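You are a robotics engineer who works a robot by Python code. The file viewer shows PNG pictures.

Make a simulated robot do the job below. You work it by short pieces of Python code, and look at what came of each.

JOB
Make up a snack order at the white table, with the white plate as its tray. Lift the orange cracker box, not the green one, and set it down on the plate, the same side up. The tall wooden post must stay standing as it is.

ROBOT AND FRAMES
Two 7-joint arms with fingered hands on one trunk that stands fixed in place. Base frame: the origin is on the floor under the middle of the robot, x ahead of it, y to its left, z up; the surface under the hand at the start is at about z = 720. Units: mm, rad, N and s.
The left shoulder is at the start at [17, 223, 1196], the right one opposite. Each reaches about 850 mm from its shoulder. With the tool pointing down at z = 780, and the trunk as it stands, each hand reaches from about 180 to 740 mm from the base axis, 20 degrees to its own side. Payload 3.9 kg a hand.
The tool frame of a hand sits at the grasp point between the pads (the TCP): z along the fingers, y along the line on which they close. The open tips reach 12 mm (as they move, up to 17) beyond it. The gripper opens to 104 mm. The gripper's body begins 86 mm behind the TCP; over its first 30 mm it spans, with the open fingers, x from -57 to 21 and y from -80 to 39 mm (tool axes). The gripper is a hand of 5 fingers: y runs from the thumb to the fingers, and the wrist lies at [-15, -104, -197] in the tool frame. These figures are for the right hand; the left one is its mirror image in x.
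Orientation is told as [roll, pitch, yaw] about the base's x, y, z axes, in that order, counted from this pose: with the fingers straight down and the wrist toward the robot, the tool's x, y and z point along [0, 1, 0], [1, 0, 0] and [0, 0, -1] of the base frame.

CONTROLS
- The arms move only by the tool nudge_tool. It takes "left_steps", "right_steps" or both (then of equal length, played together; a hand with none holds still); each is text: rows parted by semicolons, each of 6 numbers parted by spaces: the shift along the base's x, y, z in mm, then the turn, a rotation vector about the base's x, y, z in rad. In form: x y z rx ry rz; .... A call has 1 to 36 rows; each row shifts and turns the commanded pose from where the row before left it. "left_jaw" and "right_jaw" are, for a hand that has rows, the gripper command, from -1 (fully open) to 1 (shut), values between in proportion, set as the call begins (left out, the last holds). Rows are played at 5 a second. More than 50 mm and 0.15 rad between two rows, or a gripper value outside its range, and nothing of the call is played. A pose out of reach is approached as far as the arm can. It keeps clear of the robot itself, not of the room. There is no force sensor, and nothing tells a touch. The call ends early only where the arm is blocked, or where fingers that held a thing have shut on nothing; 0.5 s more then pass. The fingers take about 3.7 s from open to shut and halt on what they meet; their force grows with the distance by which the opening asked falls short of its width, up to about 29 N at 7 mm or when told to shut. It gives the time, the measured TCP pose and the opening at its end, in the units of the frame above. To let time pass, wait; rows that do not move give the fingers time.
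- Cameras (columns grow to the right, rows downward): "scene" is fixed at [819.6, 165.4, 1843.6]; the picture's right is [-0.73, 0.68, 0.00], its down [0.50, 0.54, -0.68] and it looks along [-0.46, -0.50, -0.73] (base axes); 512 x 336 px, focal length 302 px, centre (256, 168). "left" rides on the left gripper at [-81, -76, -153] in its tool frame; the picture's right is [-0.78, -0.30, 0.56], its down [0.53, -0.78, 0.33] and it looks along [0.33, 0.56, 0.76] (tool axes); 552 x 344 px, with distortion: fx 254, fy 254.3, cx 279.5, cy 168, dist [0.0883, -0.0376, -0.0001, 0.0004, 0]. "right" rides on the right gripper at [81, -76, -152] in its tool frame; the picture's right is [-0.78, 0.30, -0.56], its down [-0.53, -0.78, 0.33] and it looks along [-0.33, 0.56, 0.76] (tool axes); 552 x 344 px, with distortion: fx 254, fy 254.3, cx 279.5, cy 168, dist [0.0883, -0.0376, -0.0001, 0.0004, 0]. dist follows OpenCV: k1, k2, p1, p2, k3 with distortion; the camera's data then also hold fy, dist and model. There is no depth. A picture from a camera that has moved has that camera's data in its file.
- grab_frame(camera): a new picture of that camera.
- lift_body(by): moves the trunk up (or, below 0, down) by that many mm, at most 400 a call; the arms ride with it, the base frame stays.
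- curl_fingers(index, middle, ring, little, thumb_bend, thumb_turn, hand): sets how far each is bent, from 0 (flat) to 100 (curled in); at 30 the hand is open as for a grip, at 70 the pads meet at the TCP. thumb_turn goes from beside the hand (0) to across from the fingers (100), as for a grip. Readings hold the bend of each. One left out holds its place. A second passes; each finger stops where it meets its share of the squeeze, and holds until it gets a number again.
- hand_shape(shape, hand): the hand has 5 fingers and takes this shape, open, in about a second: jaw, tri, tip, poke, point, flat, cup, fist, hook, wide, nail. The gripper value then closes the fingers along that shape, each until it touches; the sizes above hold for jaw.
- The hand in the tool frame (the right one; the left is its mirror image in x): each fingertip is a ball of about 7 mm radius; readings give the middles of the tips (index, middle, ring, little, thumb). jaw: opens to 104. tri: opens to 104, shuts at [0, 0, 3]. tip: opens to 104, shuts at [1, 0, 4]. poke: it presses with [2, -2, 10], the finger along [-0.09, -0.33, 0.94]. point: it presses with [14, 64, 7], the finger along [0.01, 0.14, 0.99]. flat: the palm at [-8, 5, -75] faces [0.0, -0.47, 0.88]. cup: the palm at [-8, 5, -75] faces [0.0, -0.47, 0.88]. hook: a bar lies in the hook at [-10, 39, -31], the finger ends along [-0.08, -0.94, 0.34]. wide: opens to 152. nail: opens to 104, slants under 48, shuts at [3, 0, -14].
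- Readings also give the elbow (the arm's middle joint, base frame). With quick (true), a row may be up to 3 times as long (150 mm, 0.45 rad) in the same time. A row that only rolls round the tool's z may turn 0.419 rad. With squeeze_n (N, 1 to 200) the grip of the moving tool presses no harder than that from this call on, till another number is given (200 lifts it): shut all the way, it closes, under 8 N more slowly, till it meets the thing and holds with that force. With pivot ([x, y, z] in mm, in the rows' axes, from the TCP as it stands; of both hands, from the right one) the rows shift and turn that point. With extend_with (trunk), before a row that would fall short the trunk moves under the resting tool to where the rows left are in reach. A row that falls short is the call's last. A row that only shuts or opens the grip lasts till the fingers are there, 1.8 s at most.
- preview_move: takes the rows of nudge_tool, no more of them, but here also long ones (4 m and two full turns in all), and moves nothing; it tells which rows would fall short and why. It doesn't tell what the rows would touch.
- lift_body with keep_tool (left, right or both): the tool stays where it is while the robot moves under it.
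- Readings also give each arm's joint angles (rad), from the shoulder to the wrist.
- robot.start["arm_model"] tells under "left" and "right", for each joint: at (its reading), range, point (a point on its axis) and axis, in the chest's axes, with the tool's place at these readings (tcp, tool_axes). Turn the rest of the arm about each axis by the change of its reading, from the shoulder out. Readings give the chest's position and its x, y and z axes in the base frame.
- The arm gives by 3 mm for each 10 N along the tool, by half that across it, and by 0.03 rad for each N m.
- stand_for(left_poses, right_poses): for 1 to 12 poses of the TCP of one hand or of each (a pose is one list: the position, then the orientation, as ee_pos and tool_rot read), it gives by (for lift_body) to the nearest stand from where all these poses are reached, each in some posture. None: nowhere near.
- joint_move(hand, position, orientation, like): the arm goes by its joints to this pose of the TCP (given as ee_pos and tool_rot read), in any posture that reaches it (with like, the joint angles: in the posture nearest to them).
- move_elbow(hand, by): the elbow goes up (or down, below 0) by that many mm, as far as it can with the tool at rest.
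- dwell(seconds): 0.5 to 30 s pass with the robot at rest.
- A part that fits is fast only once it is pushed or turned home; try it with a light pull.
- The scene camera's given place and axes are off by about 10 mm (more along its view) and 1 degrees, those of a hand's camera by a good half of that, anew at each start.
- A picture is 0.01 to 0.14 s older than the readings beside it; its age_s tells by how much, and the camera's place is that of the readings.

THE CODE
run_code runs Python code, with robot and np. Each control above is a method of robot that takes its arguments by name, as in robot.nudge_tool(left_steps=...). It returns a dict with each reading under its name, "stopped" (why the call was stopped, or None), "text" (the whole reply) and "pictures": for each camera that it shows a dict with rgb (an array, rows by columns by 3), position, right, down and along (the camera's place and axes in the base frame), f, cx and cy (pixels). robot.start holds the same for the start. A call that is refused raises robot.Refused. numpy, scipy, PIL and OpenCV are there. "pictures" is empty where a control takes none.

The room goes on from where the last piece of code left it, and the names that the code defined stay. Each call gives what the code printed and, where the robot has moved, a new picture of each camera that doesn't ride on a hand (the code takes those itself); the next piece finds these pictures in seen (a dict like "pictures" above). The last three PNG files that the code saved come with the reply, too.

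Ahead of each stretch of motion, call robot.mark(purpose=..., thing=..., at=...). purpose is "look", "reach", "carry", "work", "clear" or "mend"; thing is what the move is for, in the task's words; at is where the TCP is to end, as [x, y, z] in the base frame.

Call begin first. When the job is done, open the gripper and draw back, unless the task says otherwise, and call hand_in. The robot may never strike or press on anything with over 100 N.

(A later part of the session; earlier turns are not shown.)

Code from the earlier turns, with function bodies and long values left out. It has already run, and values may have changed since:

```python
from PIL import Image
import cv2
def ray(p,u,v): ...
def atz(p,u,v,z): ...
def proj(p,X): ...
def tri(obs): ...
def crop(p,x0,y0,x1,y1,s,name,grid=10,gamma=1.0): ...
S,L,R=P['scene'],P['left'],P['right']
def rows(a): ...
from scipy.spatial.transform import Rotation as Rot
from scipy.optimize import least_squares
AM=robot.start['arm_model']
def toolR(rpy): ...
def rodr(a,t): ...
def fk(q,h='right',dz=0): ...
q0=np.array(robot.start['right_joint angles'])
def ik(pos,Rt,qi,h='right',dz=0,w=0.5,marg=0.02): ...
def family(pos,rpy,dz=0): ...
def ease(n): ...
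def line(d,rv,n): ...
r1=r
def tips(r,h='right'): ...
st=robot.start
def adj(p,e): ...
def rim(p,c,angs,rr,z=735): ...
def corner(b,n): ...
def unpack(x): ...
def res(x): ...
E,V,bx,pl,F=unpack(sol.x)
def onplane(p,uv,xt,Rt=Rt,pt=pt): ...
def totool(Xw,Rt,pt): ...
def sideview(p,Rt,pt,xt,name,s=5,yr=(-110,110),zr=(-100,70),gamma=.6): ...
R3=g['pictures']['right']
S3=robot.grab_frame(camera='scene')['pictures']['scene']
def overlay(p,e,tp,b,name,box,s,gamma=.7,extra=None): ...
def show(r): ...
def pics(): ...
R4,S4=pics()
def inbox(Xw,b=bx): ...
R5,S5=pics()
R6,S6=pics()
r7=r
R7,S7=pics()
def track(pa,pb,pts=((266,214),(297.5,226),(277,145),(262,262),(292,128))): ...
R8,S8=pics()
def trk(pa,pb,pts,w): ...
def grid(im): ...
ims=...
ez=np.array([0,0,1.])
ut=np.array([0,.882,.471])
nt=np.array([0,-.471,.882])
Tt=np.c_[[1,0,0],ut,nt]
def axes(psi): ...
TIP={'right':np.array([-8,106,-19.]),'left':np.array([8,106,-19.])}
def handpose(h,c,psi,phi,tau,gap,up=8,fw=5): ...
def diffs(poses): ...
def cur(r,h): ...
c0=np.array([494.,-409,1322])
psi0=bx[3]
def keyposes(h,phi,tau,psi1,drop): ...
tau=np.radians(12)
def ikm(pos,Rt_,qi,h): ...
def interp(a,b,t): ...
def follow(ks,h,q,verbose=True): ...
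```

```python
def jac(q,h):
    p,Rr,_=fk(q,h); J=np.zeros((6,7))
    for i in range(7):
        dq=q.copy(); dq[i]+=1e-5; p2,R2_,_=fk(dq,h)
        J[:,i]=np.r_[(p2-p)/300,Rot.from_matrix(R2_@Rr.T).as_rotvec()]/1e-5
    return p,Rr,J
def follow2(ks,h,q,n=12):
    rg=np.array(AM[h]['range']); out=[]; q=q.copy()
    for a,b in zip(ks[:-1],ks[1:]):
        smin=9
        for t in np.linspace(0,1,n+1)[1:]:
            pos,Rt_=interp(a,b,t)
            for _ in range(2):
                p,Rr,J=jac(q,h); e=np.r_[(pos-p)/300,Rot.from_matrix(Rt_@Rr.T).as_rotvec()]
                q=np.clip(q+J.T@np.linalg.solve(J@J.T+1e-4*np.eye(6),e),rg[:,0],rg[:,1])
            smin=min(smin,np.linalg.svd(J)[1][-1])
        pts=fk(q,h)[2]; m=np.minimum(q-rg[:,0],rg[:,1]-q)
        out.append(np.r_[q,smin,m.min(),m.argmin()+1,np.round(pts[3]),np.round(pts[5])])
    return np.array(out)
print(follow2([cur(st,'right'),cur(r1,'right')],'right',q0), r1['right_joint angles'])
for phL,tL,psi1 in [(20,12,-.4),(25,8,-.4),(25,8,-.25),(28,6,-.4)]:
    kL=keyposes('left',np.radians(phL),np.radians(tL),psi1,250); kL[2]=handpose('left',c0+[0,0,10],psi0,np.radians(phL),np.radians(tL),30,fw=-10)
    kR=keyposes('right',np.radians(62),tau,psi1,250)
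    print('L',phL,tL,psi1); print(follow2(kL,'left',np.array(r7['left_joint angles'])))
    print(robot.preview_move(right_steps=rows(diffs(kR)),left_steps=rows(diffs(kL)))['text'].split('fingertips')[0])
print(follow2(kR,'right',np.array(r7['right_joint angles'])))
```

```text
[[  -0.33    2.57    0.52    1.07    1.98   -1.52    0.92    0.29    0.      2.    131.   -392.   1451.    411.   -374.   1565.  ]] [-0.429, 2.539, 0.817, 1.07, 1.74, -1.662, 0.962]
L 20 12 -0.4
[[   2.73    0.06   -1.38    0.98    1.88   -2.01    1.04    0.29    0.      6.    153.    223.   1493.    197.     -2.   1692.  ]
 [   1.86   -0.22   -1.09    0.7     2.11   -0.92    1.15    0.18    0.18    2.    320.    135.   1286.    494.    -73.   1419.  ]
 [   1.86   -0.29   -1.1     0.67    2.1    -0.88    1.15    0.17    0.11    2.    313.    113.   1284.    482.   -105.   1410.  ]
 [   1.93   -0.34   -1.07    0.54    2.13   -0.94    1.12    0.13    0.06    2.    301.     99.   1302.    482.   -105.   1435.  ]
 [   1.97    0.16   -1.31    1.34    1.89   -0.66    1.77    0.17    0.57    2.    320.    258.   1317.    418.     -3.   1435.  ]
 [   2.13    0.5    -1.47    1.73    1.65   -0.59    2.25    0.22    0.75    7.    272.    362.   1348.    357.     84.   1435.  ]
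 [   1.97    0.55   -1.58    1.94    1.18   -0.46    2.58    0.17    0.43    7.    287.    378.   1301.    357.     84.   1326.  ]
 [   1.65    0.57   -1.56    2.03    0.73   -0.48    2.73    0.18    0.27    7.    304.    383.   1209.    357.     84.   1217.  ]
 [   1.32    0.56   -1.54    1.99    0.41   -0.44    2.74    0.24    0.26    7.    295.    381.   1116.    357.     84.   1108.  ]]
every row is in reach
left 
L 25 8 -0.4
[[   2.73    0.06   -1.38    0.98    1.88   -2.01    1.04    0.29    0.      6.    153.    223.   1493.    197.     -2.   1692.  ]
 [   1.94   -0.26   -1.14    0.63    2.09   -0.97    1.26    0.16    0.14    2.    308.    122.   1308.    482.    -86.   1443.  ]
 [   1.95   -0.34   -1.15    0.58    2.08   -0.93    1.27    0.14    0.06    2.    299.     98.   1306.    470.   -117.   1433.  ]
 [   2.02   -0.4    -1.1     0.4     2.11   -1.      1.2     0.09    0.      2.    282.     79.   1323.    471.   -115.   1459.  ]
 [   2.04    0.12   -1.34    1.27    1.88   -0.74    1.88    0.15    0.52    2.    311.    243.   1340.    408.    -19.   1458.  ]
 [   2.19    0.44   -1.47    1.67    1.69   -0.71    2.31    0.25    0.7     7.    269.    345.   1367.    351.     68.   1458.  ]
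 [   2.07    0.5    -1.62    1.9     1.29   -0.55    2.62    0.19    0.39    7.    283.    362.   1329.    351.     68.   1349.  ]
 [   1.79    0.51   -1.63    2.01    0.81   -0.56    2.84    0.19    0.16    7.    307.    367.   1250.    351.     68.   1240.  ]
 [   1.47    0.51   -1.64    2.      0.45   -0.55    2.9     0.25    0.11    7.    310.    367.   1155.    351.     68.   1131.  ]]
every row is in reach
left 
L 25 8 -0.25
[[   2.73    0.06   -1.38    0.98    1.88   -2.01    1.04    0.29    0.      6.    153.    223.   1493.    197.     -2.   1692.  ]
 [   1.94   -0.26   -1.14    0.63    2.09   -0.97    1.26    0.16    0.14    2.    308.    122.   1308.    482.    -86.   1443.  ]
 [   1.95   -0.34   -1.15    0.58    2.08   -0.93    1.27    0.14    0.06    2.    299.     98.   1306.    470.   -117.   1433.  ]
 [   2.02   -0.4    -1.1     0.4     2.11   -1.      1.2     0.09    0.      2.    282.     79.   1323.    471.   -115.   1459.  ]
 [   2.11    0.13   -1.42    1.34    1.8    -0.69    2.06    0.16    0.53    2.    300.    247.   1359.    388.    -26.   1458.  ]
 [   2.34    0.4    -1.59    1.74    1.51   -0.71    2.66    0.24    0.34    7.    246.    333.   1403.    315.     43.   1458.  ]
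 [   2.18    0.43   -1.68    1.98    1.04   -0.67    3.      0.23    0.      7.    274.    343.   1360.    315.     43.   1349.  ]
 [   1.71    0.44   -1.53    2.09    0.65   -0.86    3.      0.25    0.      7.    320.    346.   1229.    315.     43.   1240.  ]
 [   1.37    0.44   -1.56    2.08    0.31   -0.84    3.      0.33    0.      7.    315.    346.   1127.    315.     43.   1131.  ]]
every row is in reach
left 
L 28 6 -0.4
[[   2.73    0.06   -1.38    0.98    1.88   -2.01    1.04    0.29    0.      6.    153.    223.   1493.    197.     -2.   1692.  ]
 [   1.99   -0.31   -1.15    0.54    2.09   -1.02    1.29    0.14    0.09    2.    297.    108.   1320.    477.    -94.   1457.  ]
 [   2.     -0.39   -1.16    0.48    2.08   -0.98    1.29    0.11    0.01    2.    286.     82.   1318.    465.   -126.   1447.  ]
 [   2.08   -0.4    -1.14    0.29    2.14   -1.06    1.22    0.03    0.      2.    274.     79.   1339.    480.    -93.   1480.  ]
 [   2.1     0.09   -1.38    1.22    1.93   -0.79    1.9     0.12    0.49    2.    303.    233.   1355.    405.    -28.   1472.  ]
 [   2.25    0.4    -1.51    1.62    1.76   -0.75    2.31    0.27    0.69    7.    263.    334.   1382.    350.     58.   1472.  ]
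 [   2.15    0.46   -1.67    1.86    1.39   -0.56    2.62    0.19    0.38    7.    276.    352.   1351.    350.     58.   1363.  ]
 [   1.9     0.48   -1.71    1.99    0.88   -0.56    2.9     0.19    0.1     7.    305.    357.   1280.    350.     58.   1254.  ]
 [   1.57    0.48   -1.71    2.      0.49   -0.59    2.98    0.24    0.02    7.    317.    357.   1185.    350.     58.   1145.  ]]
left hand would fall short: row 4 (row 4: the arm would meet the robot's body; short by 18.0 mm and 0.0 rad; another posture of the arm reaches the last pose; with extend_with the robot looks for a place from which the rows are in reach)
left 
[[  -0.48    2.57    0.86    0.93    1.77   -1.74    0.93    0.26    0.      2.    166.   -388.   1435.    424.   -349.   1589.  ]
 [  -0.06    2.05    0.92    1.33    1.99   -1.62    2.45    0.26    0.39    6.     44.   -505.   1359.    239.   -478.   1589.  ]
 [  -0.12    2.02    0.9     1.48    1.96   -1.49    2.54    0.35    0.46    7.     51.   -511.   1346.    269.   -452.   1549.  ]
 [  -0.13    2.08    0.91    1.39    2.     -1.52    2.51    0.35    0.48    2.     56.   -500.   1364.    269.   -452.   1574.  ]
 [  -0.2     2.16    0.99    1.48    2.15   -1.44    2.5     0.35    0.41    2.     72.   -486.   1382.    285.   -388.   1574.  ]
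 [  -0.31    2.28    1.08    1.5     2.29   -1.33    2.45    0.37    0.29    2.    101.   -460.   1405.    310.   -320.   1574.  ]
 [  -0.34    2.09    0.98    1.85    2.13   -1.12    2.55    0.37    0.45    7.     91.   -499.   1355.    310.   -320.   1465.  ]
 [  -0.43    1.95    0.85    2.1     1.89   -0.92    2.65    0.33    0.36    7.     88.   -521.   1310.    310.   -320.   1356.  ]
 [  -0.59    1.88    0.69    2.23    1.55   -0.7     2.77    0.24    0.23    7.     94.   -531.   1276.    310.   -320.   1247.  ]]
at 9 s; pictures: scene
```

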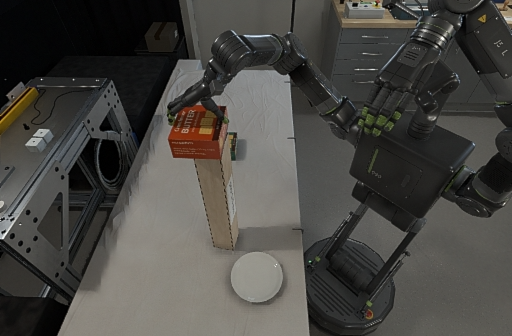

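```python
robot.mark(purpose='mend',thing='orange cracker box',at=[468,-416,1388])
r=robot.curl_fingers(thumb_bend=8,hand='right'); show(r)
ex,ey=axes(psi0)
a=[np.r_[-ex*s+ez*z+ey*y,0,0,0] for s,z,y in [(0,8,1.5),(10,14,0),(20,12,0),(10,4,0)]]
r=robot.nudge_tool(right_steps=rows(a),squeeze_n=200); show(r)
R9,S9=pics(); print(trk(S,S9,[(170,139),(174,156),(216,139),(220,158),(197,174),(222,168),(213,244)],9).ravel())
r=robot.hand_shape(shape='flat',hand='right')
r=robot.hand_shape(shape='flat',hand='left'); print(r['text']); r10=r
R10,S10=pics(); L10=robot.grab_frame(camera='left')['pictures']['left']
overlay(R10,E['r'],tips(r),bx,'a.png',(60,0,460,344),3)
overlay(S10,E['s'],np.r_[tips(r),tips(r,'left')],bx,'b.png',(130,0,450,200),5)
overlay(L10,E['l'],tips(r,'left'),None,'c.png',(100,0,500,344),3)
```

```text
stopped None
time_s 10.7
right_ee_pos [497.7, -389.6, 1349.3]
right_tool_rot [-0.002, 0.063, -0.858]
right_width 141.2
right_shape fingers
right_bend [15.0, 15.0, 12.0, 0.0, 12.0, 100.0]
right_fingertips [[5.7, 81.6, -13.9], [-11.5, 84.3, -12.5], [-27.9, 83.6, -16.7], [-46.2, 78.1, -38.8], [-24.1, -70.5, -9.2]]
right_joint angles [-0.456, 2.529, 0.812, 1.127, 1.777, -1.67, 1.045]
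right_elbow [158.7, -399.3, 1432.7]
stopped None
time_s 12.0
right_ee_pos [470.0, -418.4, 1387.5]
right_tool_rot [-0.001, 0.063, -0.859]
right_width 141.1
right_shape fingers
right_bend [15.0, 15.0, 12.0, 0.0, 11.0, 100.0]
right_fingertips [[5.7, 81.6, -13.9], [-11.5, 84.3, -12.5], [-27.9, 83.6, -16.7], [-46.2, 78.1, -38.8], [-23.3, -70.8, -7.6]]
right_joint angles [-0.387, 2.513, 0.805, 1.049, 1.773, -1.738, 0.929]
right_elbow [140.3, -400.9, 1438.7]
[-0.58  0.34 -0.55  0.23 -0.31 -0.69 -0.2  -0.47 -0.06  0.05 -0.   -0.   -0.01 -0.01]
time_s: 13.8
left_ee_pos: [300.2, -15.6, 1494.9]
left_tool_rot: [0.002, 0.002, 0.003]
left_width: 0.0
left_shape: flat
left_bend: [1.0, 1.0, 3.0, 6.0, 32.0, 14.0]
left_fingertips: [[-11.1, 94.3, -21.4], [10.4, 105.2, -16.6], [32.1, 94.0, -20.0], [53.2, 72.3, -31.0], [-48.9, 51.5, -44.6]]
left_joint angles: [2.721, 0.07, -1.368, 0.995, 1.876, -2.012, 1.044]
left_elbow: [155.6, 225.4, 1493.4]
right_ee_pos: [470.4, -418.3, 1387.4]
right_tool_rot: [-0.002, 0.061, -0.858]
right_width: 95.8
right_shape: flat
right_bend: [0.0, 0.0, 0.0, 0.0, 70.0, 0.0]
right_fingertips: [[12.4, 96.2, -25.2], [-9.7, 105.8, -19.7], [-31.1, 97.1, -23.6], [-54.4, 74.8, -34.7], [39.9, 55.8, -46.7]]
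right_joint angles: [-0.389, 2.513, 0.805, 1.049, 1.773, -1.738, 0.927]
right_elbow: [140.3, -400.9, 1438.7]
trunk travel left (down, up): [-311.0, 81.0]
chest position: [-22.4, -1.9, 1194.7]
chest axes: [[0.9997, 0.0, -0.0255], [0.0, 1.0, 0.0016], [0.0255, -0.0016, 0.9997]]
at 14 s; pictures: scene, a.png, b.png, c.png
```

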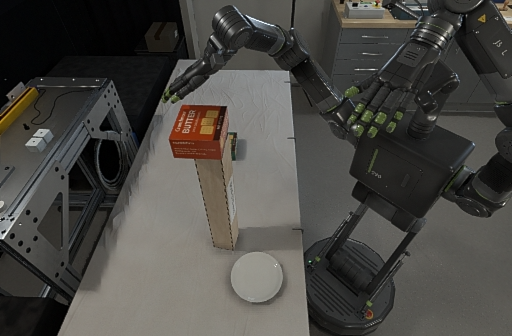

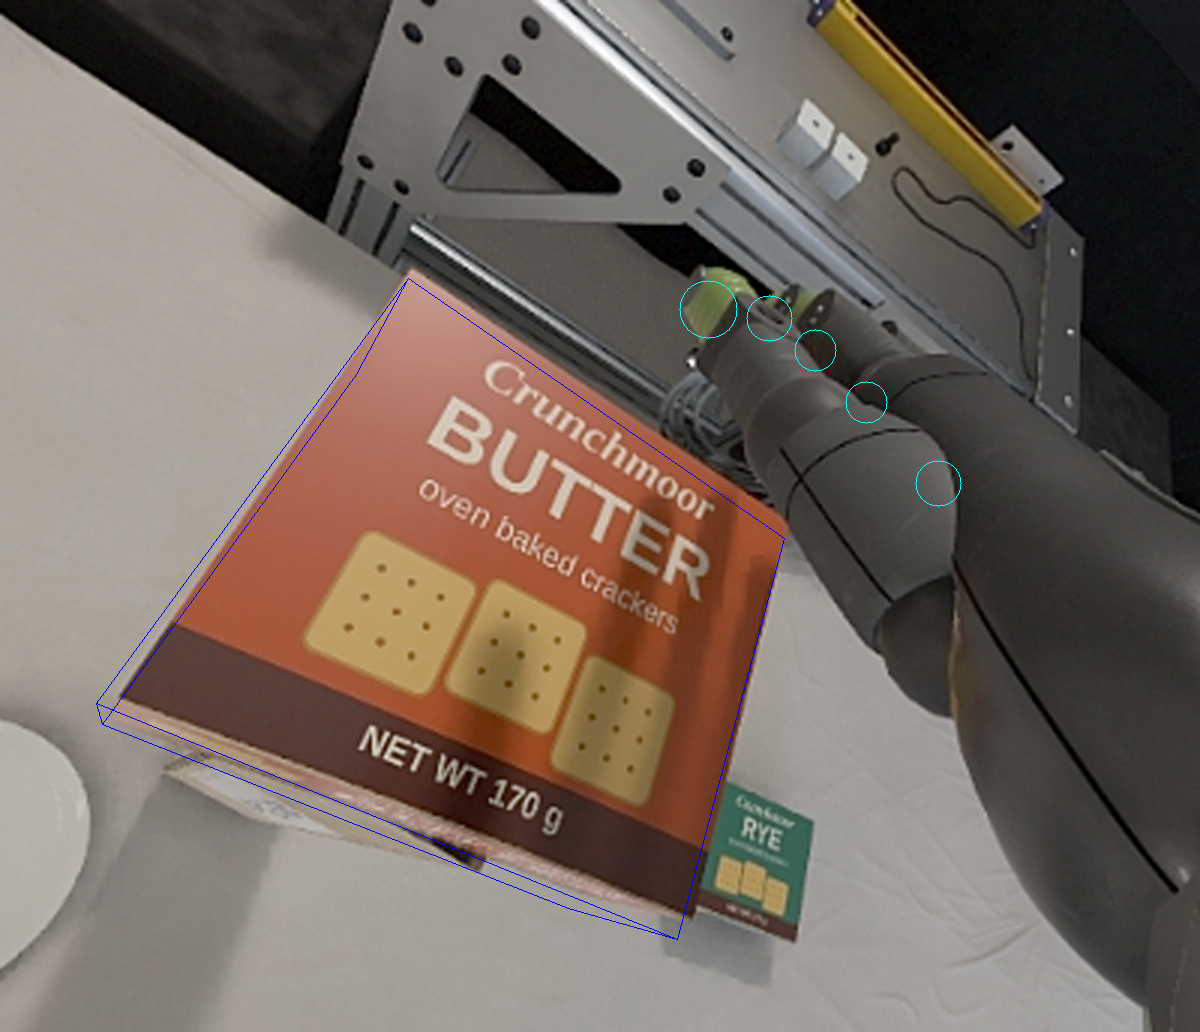

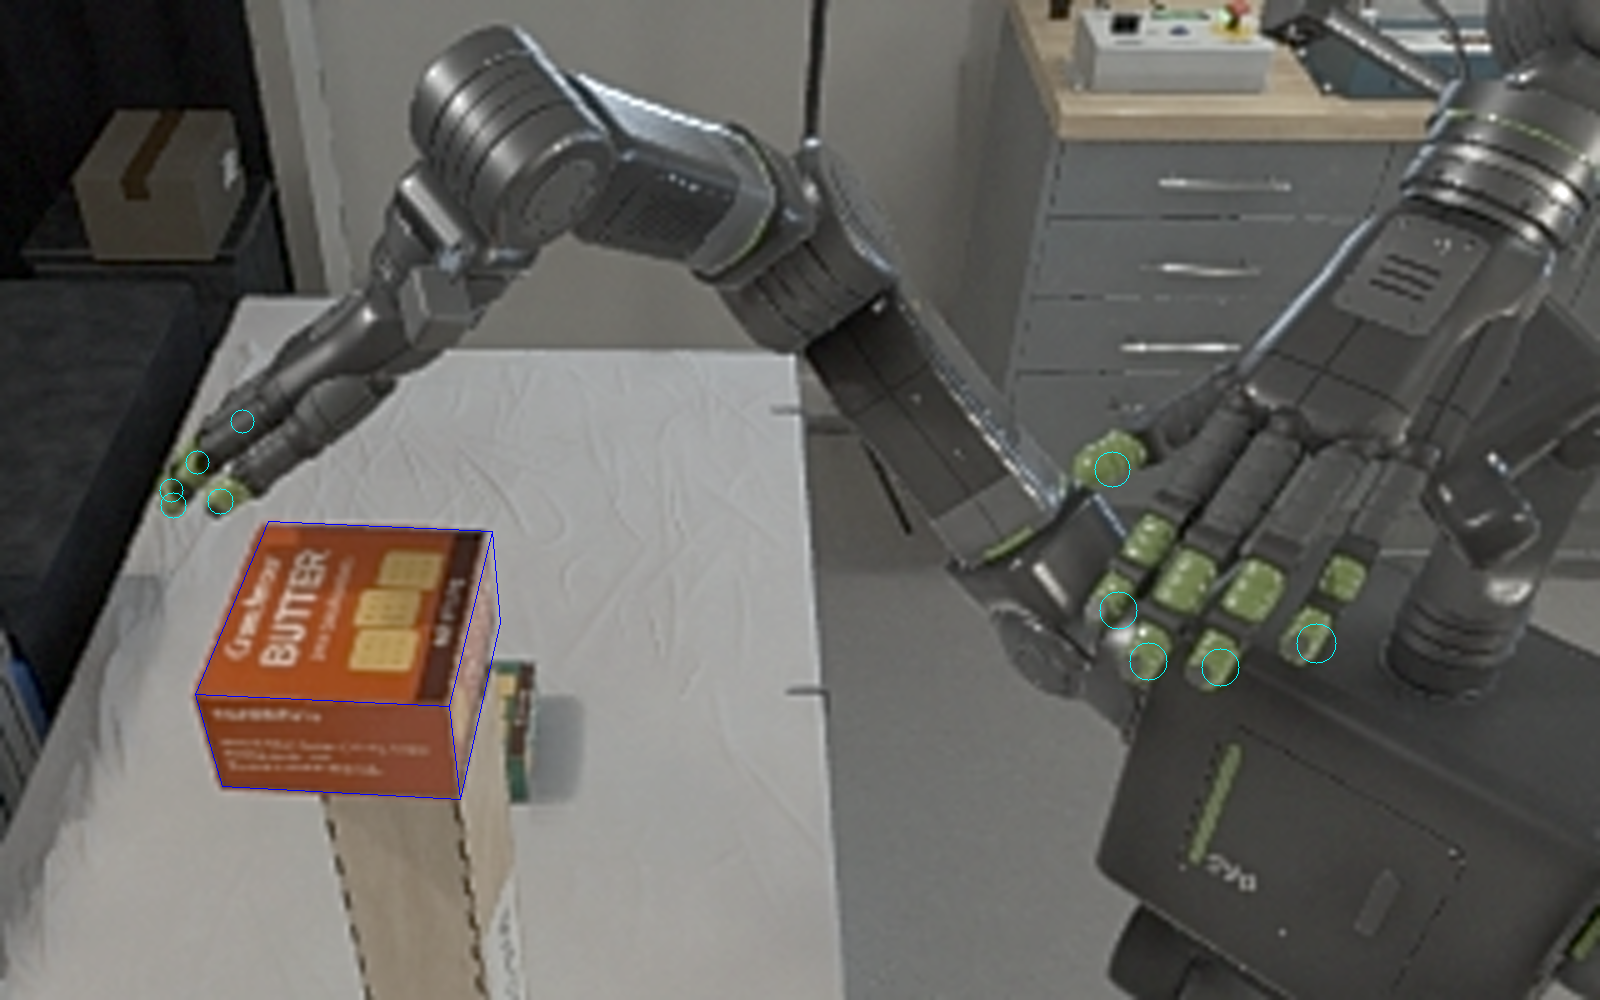

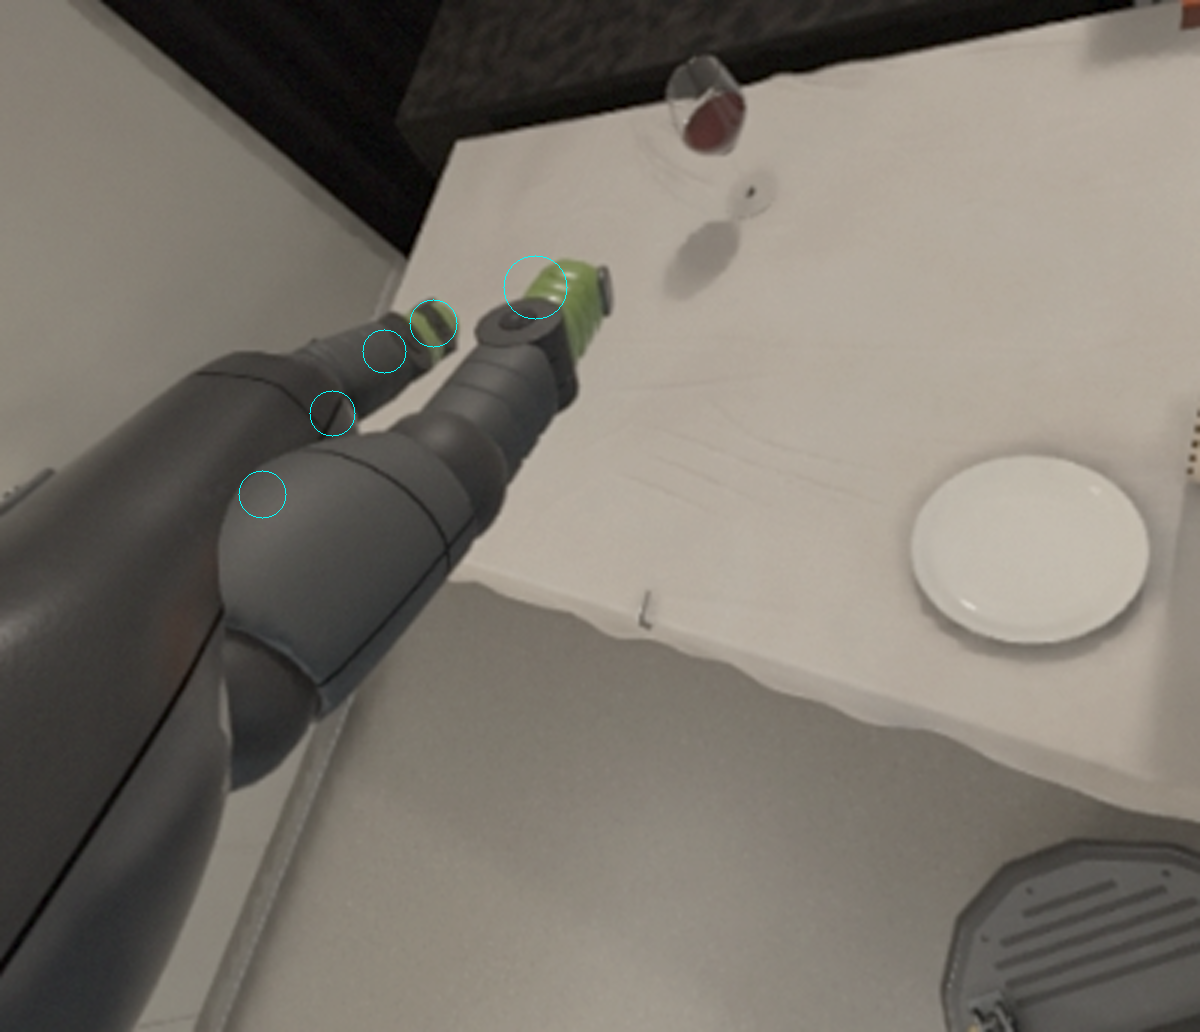

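```python
R10,S10=pics()
cR=adj(R10,E['r']); cS=V['S']
obs=[('D',cR,(60+411/3-.5,269/3-.5)),('C',cR,(60+119/3-.5,698/3-.5)),('B',cR,(60+694/3-.5,917/3-.5)),('A',cR,(60+789/3-.5,524/3-.5)),
     ('D',cS,(168.7-.58,138.3+.34)),('Db',cS,(173.8-.55,157.23)),('C',cS,(219,139.8)),('Cb',cS,(221.1,159.0))]
def f(x):
    b=np.r_[x[0],x[1],bx[2],x[2],bx[4:]]
    return np.concatenate([proj(c,corner(b,n))[0]-uv for n,c,uv in obs])
s=least_squares(f,[bx[0],bx[1],bx[3]]); print(s.x,s.fun)
for n,c,uv in obs[:4]: print(n,atz(c,*uv,bx[2]))
bx2=np.r_[s.x[0],s.x[1],bx[2],s.x[2],150.5,130.5,66]
c0=np.array([bx2[0],bx2[1],bx2[2]-33]); psi0=bx2[3]; print(c0,psi0*1000)
TIP={'right':np.array([-9.7,105.8,-19.7]),'left':np.array([9.7,105.8,-19.7])}
G={'right':dict(phi=np.radians(62),tau=np.radians(9),up=2,fw=2),'left':dict(phi=np.radians(19),tau=np.radians(9),up=8,fw=4)}
def hp(h,c,psi,gap): return handpose(h,np.array(c,float),psi,gap=gap,**G[h])
ft=np.array(r10['right_fingertips'])
HS=[(t-ut*k,8+k/40) for t in ft for k in (0,20,40,60,80)]+[(np.array([-8,5,-75])-nt*15+np.array([x,0,0])-ut*k,18) for x in (-25,0,20) for k in (0,30,60)]+[(np.array([81,-76,-152.]),30),(np.array([-15,-70,-155.]),42),(np.array([-15,-104,-197.]),60)]
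HP=np.array([p for p,_ in HS]); HRad=np.array([q for _,q in HS])
def boxdist(Pw,c,psi,half):
    ex,ey=axes(psi); D=Pw-c; q=np.abs(np.c_[D@ex,D@ey,D[:,2]])-half
    return np.linalg.norm(np.maximum(q,0),axis=1)+np.minimum(q.max(1),0)
def clear(h,pose,c=None,psi=None):
    Pw=(HP*([1,1,1] if h=='right' else [-1,1,1]))@pose[1].T+pose[0]
    return ((boxdist(Pw,c0 if c is None else c,psi0 if psi is None else psi,[75.3,65.3,33])-HRad).min(),(boxdist(Pw,np.array([477,-395,1005]),np.radians(-54.5),[42,42,285])-HRad).min())
def approach(h,p0,p1,bulge,n):
    ts=np.r_[0,np.cumsum(ease(n))]; out=[]
    a,b=p0[0]+p0[1]@TIP[h],p1[0]+p1[1]@TIP[h]
    for t in ts:
        Rw=interp(p0,p1,t)[1]; tip=a+(b-a)*t+4*t*(1-t)*bulge
        out.append((tip-Rw@TIP[h],Rw))
    return out
ex,ey=axes(psi0)
pR=approach('right',cur(r10,'right'),hp('right',c0,psi0,14),-ex*22+ez*14,18)
pL=approach('left',cur(r10,'left'),hp('left',c0,psi0,14),ex*10-ez*20,18)
print(np.array([clear('right',p)+clear('left',q) for p,q in zip(pR,pL)]).T)
dR,dL=diffs(pR),diffs(pL)
for d in (dR,dL): print(np.linalg.norm(d[:,:3],axis=1).max(),np.linalg.norm(d[:,3:],axis=1).max())
print(robot.preview_move(right_steps=rows(dR),left_steps=rows(dL))['text'])
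print(follow2(pL[::3],'left',np.array(r10['left_joint angles']),6))
```

```text
[ 494.35 -411.18   -0.81] [-0.17  0.83  0.22  0.08 -0.54 -0.05 -0.62 -0.28 -0.56 -0.32 -0.29 -0.46 -0.51  0.13 -0.2  -0.58]
D [ 595.11 -406.9  1354.91]
C [ 504.03 -311.49 1354.91]
B [ 394.08 -416.43 1354.91]
A [ 484.28 -511.56 1354.91]
[ 494.35 -411.18 1321.91] -809.4763060301309
[[ 46.05  44.66  42.06  38.73  35.12  32.05  27.76  23.69  20.15  17.26  15.19  14.16  14.39  15.19  13.54  13.56  14.43  13.67  13.2 ]
 [127.6  127.33 124.6  121.05 116.99 112.57 107.9  103.05  98.02  92.87  87.64  82.05  76.03  70.15  64.63  59.72  55.68  52.74  51.2 ]
 [337.69 330.37 316.37 297.74 275.61 250.83 224.13 196.21 167.72 139.33 111.78  85.99  62.47  45.6   36.27  28.17  21.24  15.98  13.2 ]
 [387.31 380.06 366.23 347.87 326.13 301.89 275.96 249.05 221.92 193.08 164.97 138.97 116.24  97.76  80.38  69.35  58.23  51.67  48.87]]
4.757187581462912 0.12498486568248995
27.97829901850577 0.11129645156746171
every row is in reach
left fingertips at the last pose, as now bent (base frame): [[563.0, -345.0, 1354.0], [566.0, -348.0, 1329.0], [553.0, -335.0, 1313.0], [534.0, -312.0, 1301.0], [547.0, -315.0, 1405.0]]
right fingertips at the last pose, as now bent (base frame): [[433.0, -490.0, 1344.0], [424.0, -478.0, 1324.0], [407.0, -462.0, 1322.0], [383.0, -441.0, 1334.0], [430.0, -498.0, 1397.0]]
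[[   2.65    0.05   -1.35    0.99    1.91   -1.92    1.15    0.29    0.09    6.    176.    222.   1482.    224.     -5.   1677.  ]
 [   2.5     0.05   -1.31    1.03    1.94   -1.7     1.3     0.29    0.31    6.    216.    220.   1455.    279.    -12.   1640.  ]
 [   2.31    0.03   -1.28    1.06    1.95   -1.41    1.42    0.29    0.43    2.    261.    213.   1413.    343.    -25.   1582.  ]
 [   2.11   -0.04   -1.24    1.02    1.94   -1.11    1.46    0.26    0.36    2.    299.    193.   1360.    403.    -49.   1511.  ]
 [   1.94   -0.15   -1.19    0.9     1.95   -0.89    1.39    0.22    0.25    2.    317.    157.   1309.    449.    -80.   1445.  ]
 [   1.85   -0.24   -1.14    0.78    1.99   -0.8     1.29    0.19    0.16    2.    319.    128.   1282.    470.   -102.   1409.  ]]
at 14 s; pictures: scene
```

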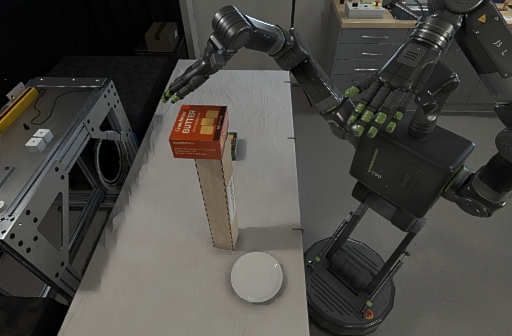

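```python
pR=approach('right',cur(r10,'right'),hp('right',c0,psi0,14),-ex*30+ez*22,18)
dR=diffs(pR)
print(np.array([clear('right',p) for p in pR]).T)
psi1=-0.38; pc=np.array([496,-186.5])
def carrykeys(h,drop,g=-6):
    return [hp(h,c0,psi0,g),hp(h,c0+[0,0,22],psi0,g),hp(h,[490,-298,1347],(psi0+psi1)/2,g)]+[hp(h,[*pc,z],psi1,g) for z in np.linspace(1330,770+drop,4)]
t=robot.preview_move(right_steps=rows(diffs(pR+carrykeys('right',270))),left_steps=rows(diffs(pL+carrykeys('left',270))))['text']; print(t)
if t.startswith('every row'):
    robot.mark(purpose='reach',thing='orange cracker box',at=[round(float(v)) for v in hp('right',c0,psi0,-6)[0]])
    r=robot.nudge_tool(right_steps=rows(dR),left_steps=rows(dL)); print(r['text']); r11=r
    cmd={'right':pR[-1],'left':pL[-1]}
    R11,S11=pics(); L11=robot.grab_frame(camera='left')['pictures']['left']
    print(inbox(tips(r),bx2)); print(inbox(tips(r,'left'),bx2))
    al=np.r_[tips(r),tips(r,'left')]
    overlay(R11,E['r'],al,bx2,'a.png',(0,0,552,344),3)
    overlay(S11,E['s'],al,bx2,'b.png',(150,60,300,200),8)
    overlay(L11,E['l'],al,bx2,'c.png',(0,0,552,344),3)
```

```text
[[ 46.05  45.18  43.55  41.47  39.53  37.25  34.25  32.11  30.3   28.38  26.23  23.94  21.88  20.65  19.01  16.71  15.98  14.22  13.2 ]
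 [127.6  127.85 126.12 123.94 121.49 118.8  115.8  112.38 108.41 103.8   98.2   91.84  84.89  77.63  70.4   63.65  57.86  53.51  51.2 ]]
every row is in reach
left fingertips at the last pose, as now bent (base frame): [[524.0, -116.0, 1072.0], [527.0, -118.0, 1047.0], [511.0, -112.0, 1031.0], [484.0, -98.0, 1019.0], [497.0, -96.0, 1123.0]]
right fingertips at the last pose, as now bent (base frame): [[481.0, -264.0, 1062.0], [468.0, -258.0, 1042.0], [446.0, -250.0, 1040.0], [416.0, -241.0, 1051.0], [481.0, -273.0, 1115.0]]
time_s: 18.6
left_ee_pos: [471.0, -321.0, 1369.1]
left_tool_rot: [-1.462, 0.311, -0.458]
left_width: 0.0
left_shape: flat
left_bend: [1.0, 1.0, 0.0, 2.0, 32.0, 0.0]
left_fingertips: [[-11.1, 94.3, -21.4], [10.1, 102.2, -15.1], [33.0, 98.4, -24.3], [54.4, 74.0, -32.5], [-40.8, 56.5, -46.6]]
left_joint angles: [1.95, -0.183, -1.379, 0.82, 2.316, -0.689, 1.204]
left_elbow: [312.4, 146.5, 1308.7]
right_ee_pos: [440.1, -416.1, 1411.5]
right_tool_rot: [1.025, 0.987, -1.44]
right_width: 95.8
right_shape: flat
right_bend: [0.0, 0.0, 0.0, 0.0, 71.0, 0.0]
right_fingertips: [[12.4, 96.2, -25.2], [-9.7, 105.8, -19.7], [-31.1, 97.1, -23.6], [-54.7, 75.8, -35.9], [39.9, 55.8, -46.7]]
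right_joint angles: [-0.07, 2.025, 0.838, 1.494, 1.972, -1.513, 2.52]
right_elbow: [47.0, -508.8, 1353.1]
left joints allow a turn about the tool's z of: [1.222, -0.349]
right joints allow a turn about the tool's z of: [1.047, -2.094]
trunk travel left (down, up): [-311.0, 81.0]
chest position: [-22.1, -3.8, 1196.0]
chest axes: [[0.9997, 0.0001, -0.026], [0.0, 1.0, 0.0027], [0.026, -0.0027, 0.9997]]
[[ -97.78   16.02  -10.63]
 [ -95.67    1.64  -30.62]
 [ -96.5   -21.71  -32.33]
 [-101.19  -53.9   -22.16]
 [-105.01   18.97   42.19]]
[[ 96.47  -0.18  -1.95]
 [ 93.05   1.99 -25.09]
 [100.43 -11.66 -44.64]
 [100.12 -42.93 -56.58]
 [107.97 -32.21  40.33]]
at 19 s; pictures: scene, a.png, b.png, c.png
```

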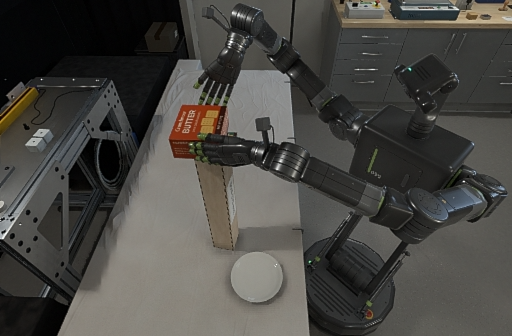

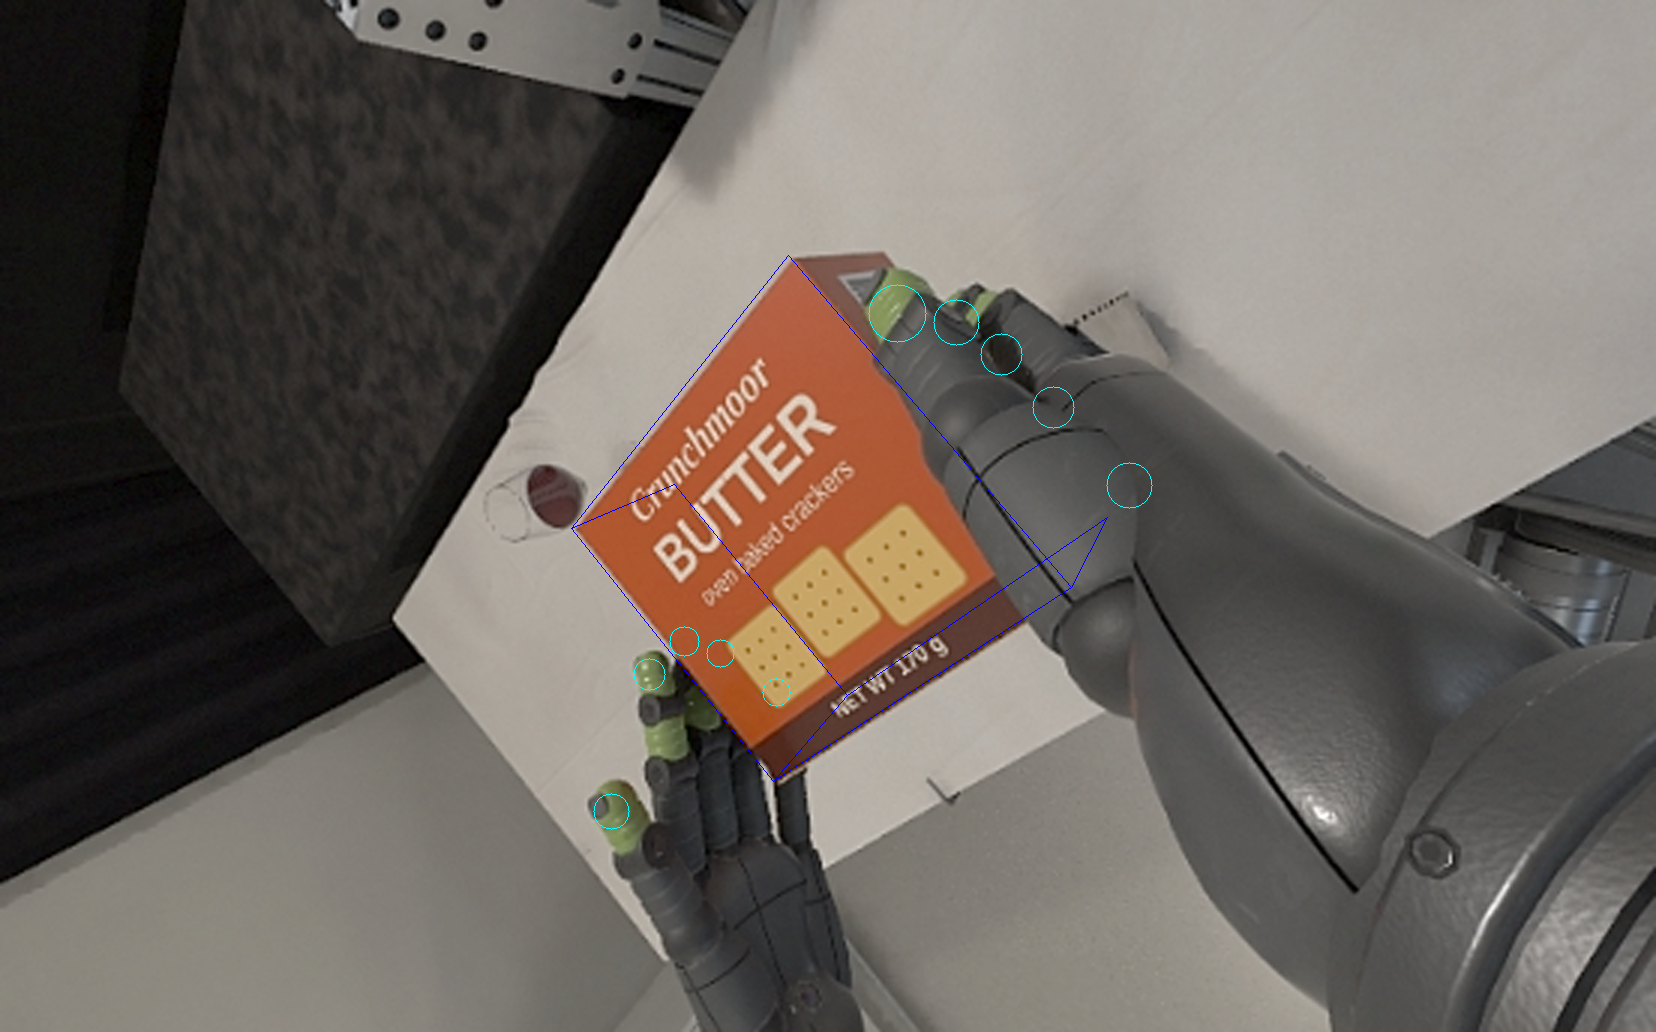

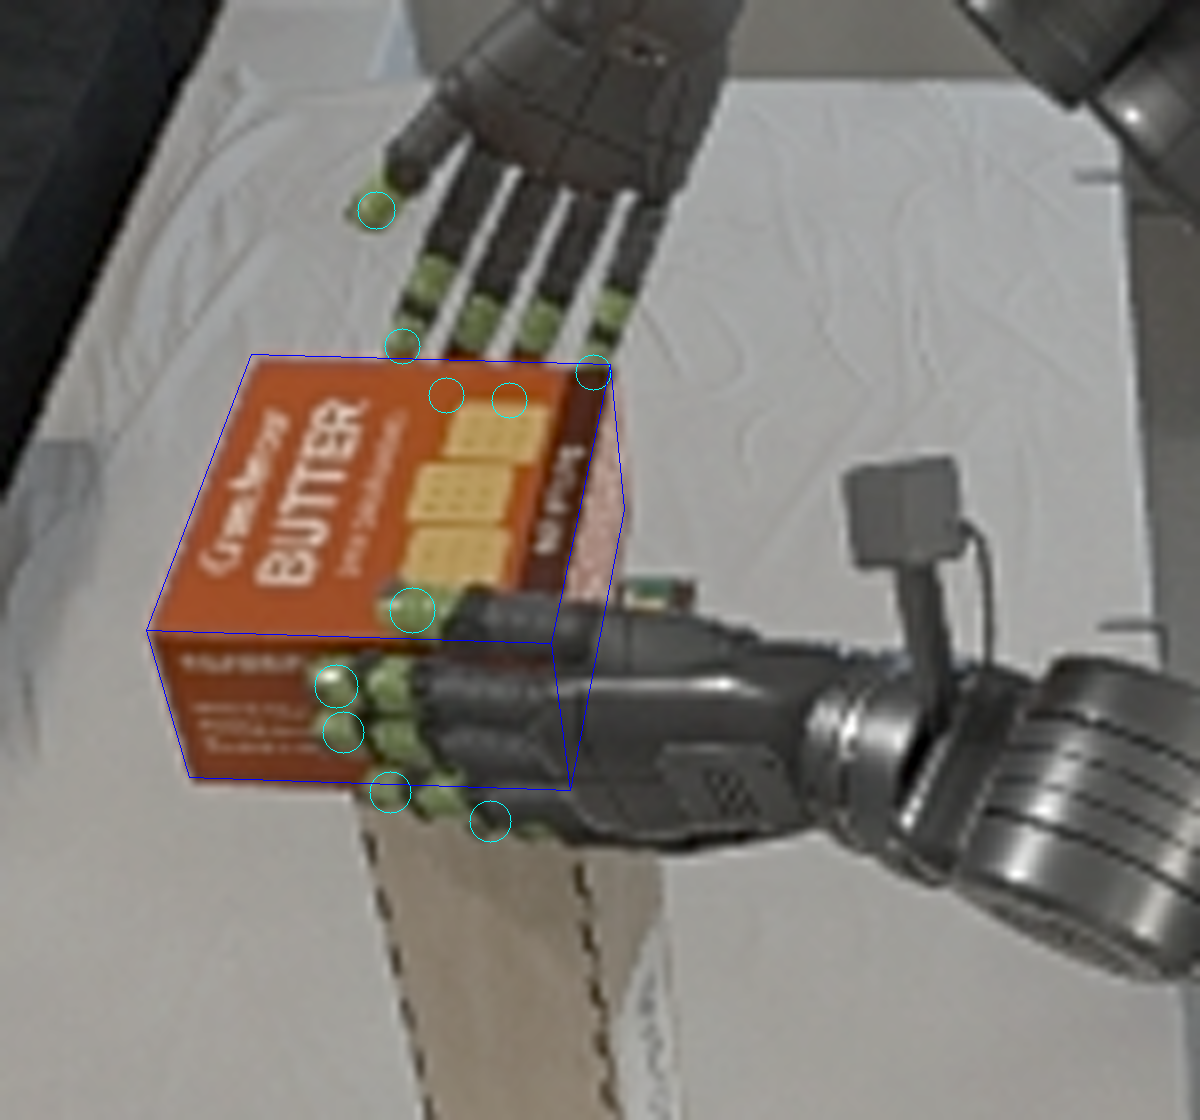

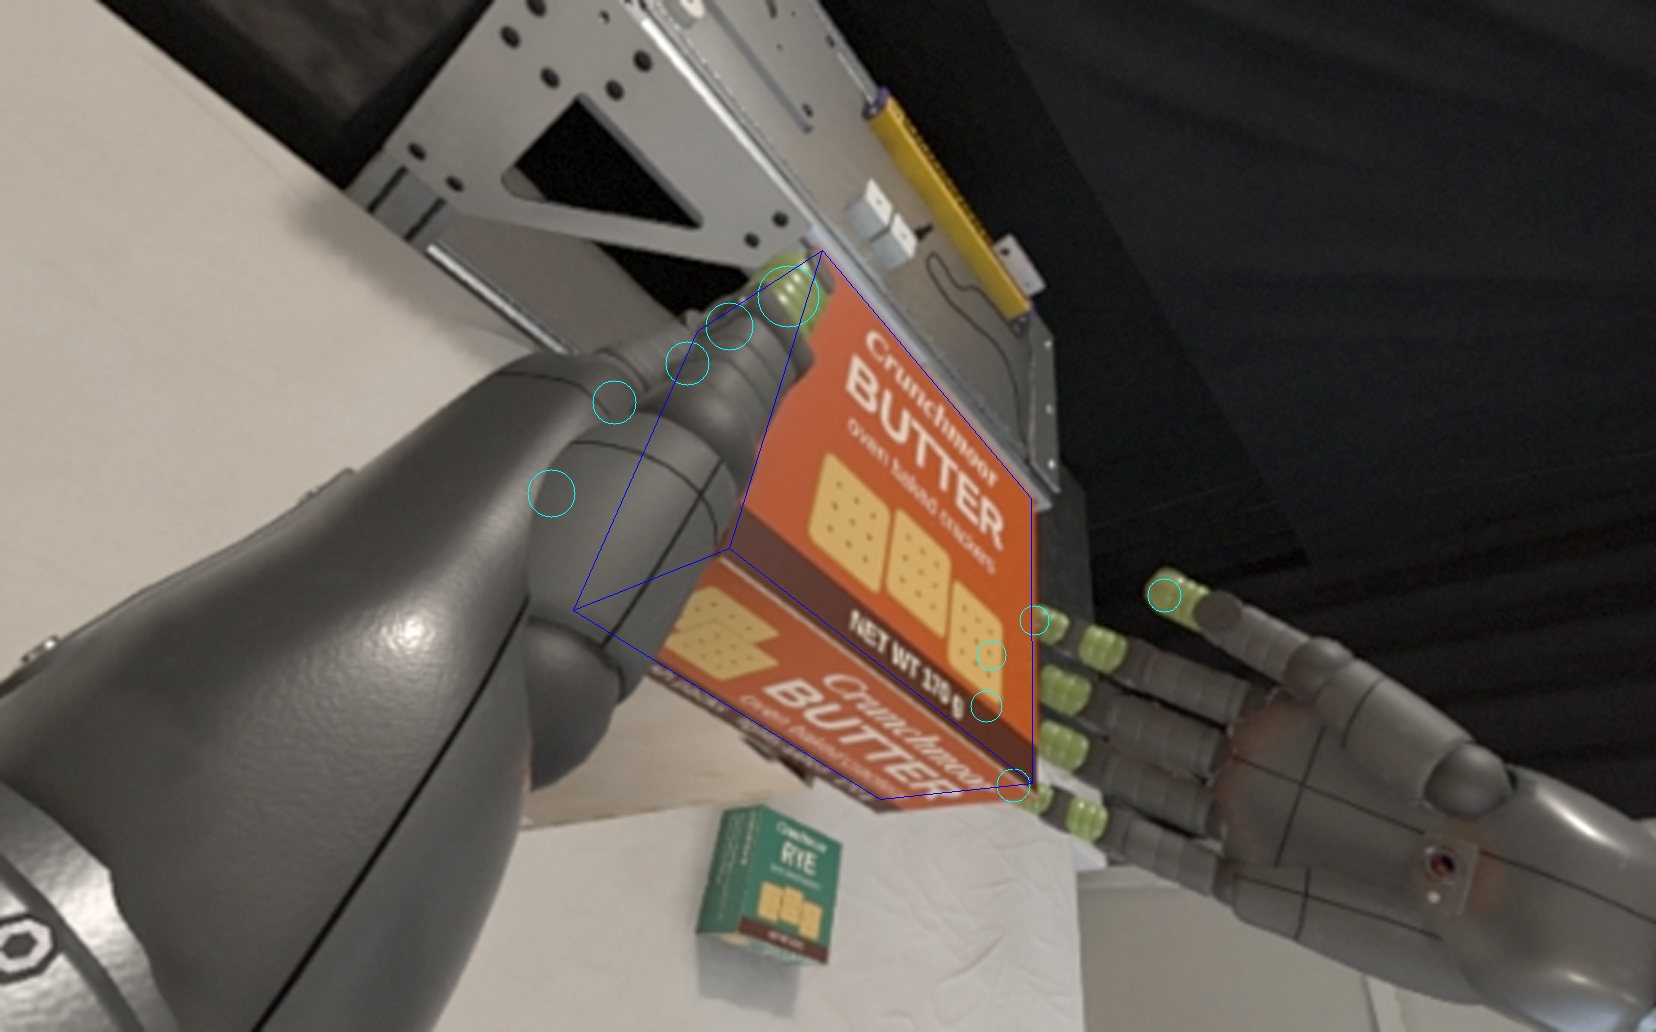

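```python
def both(pR,pL,**kw):
    dR=diffs([cmd['right']]+pR); dL=diffs([cmd['left']]+pL)
    r=robot.nudge_tool(right_steps=rows(dR),left_steps=rows(dL),**kw)
    cmd['right'],cmd['left']=pR[-1],pL[-1]
    return r
def report(r,b):
    print('stopped',r['stopped'],r['time_s'])
    ex,ey=axes(b[3])
    for h in ('right','left'):
        p,Rm=cur(r,h); d=p-cmd[h][0]; dt=p+Rm@TIP[h]-cmd[h][0]-cmd[h][1]@TIP[h]
        print(h,p,'dTCP',np.array([d@ex,d@ey,d[2]]),'dTip',np.array([dt@ex,dt@ey,dt[2]]),'mrad',1000*Rot.from_matrix(cmd[h][1].T@Rm).as_rotvec(),r[h+'_joint angles'])
        print(inbox(tips(r,h),b)[:4].T)
def look(r,b,sbox=(150,60,300,200),ss=8,extra=None):
    Rr,Ss=pics(); Ll=robot.grab_frame(camera='left')['pictures']['left']
    al=np.r_[tips(r),tips(r,'left')]
    overlay(Rr,E['r'],al,b,'a.png',(100,20,450,344),3,extra=extra)
    overlay(Ss,E['s'],al,b,'b.png',sbox,ss,extra=extra)
    overlay(Ll,E['l'],al,b,'c.png',(150,20,500,344),3,extra=extra)
    return Rr,Ss,Ll
report(r11,bx2)
G['right'].update(up=0,fw=7); G['left'].update(up=9,fw=5)
ts=np.cumsum([5,6,4,3,3])/21
r=both([interp(cmd['right'],hp('right',c0,psi0,-7),t) for t in ts],[interp(cmd['left'],hp('left',c0,psi0,-7),t) for t in ts]); r12=r
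report(r,bx2)
R12,S12,L12=look(r,bx2)
print(trk(S11,S12,[(170,139),(174,156),(207,129),(197,174),(224,178),(213,244)],9).ravel())
```

```text
stopped None 18.6
right [ 440.1 -416.1 1411.5] dTCP [ 0.59 -0.53  0.45] dTip [ 0.83 -0.36  0.38] mrad [ 2.43  1.71 -1.38] [-0.07, 2.025, 0.838, 1.494, 1.972, -1.513, 2.52]
[[ -97.78  -95.67  -96.5  -101.19]
 [  16.02    1.64  -21.71  -53.9 ]
 [ -10.63  -30.62  -32.33  -22.16]]
left [ 471.  -321.  1369.1] dTCP [ 2.05 -0.12 -0.43] dTip [ 2.07 -0.09 -0.33] mrad [-0.53 -3.53  1.66] [1.95, -0.183, -1.379, 0.82, 2.316, -0.689, 1.204]
[[ 96.47  93.05 100.43 100.12]
 [ -0.18   1.99 -11.66 -42.93]
 [ -1.95 -25.09 -44.64 -56.58]]
stopped None 20.0
right [ 456.8 -406.9 1410.9] dTCP [-1.97 -0.66  1.85] dTip [-2.71 -0.55  2.36] mrad [-7.85  0.37 -3.26] [-0.115, 2.07, 0.833, 1.473, 1.983, -1.471, 2.525]
[[-79.03 -80.19 -81.58 -83.47]
 [ 20.63   5.38 -17.86 -49.12]
 [-11.15 -32.46 -32.69 -22.2 ]]
left [ 457.9 -335.3 1369.9] dTCP [ 3.7   0.19 -0.63] dTip [ 4.56 -0.2  -0.32] mrad [-9.16 -0.28  1.68] [1.972, -0.202, -1.401, 0.845, 2.292, -0.649, 1.267]
[[ 83.66  83.64  84.    82.66]
 [  2.04   6.05 -10.75 -41.6 ]
 [ -0.22 -25.91 -43.09 -55.36]]
[-0.41 -0.23 -0.33 -0.08  1.12 -5.55 -0.33 -0.06 -1.28 -7.18 -0.02 -0.  ]
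at 20 s; pictures: scene, a.png, b.png, c.png
```

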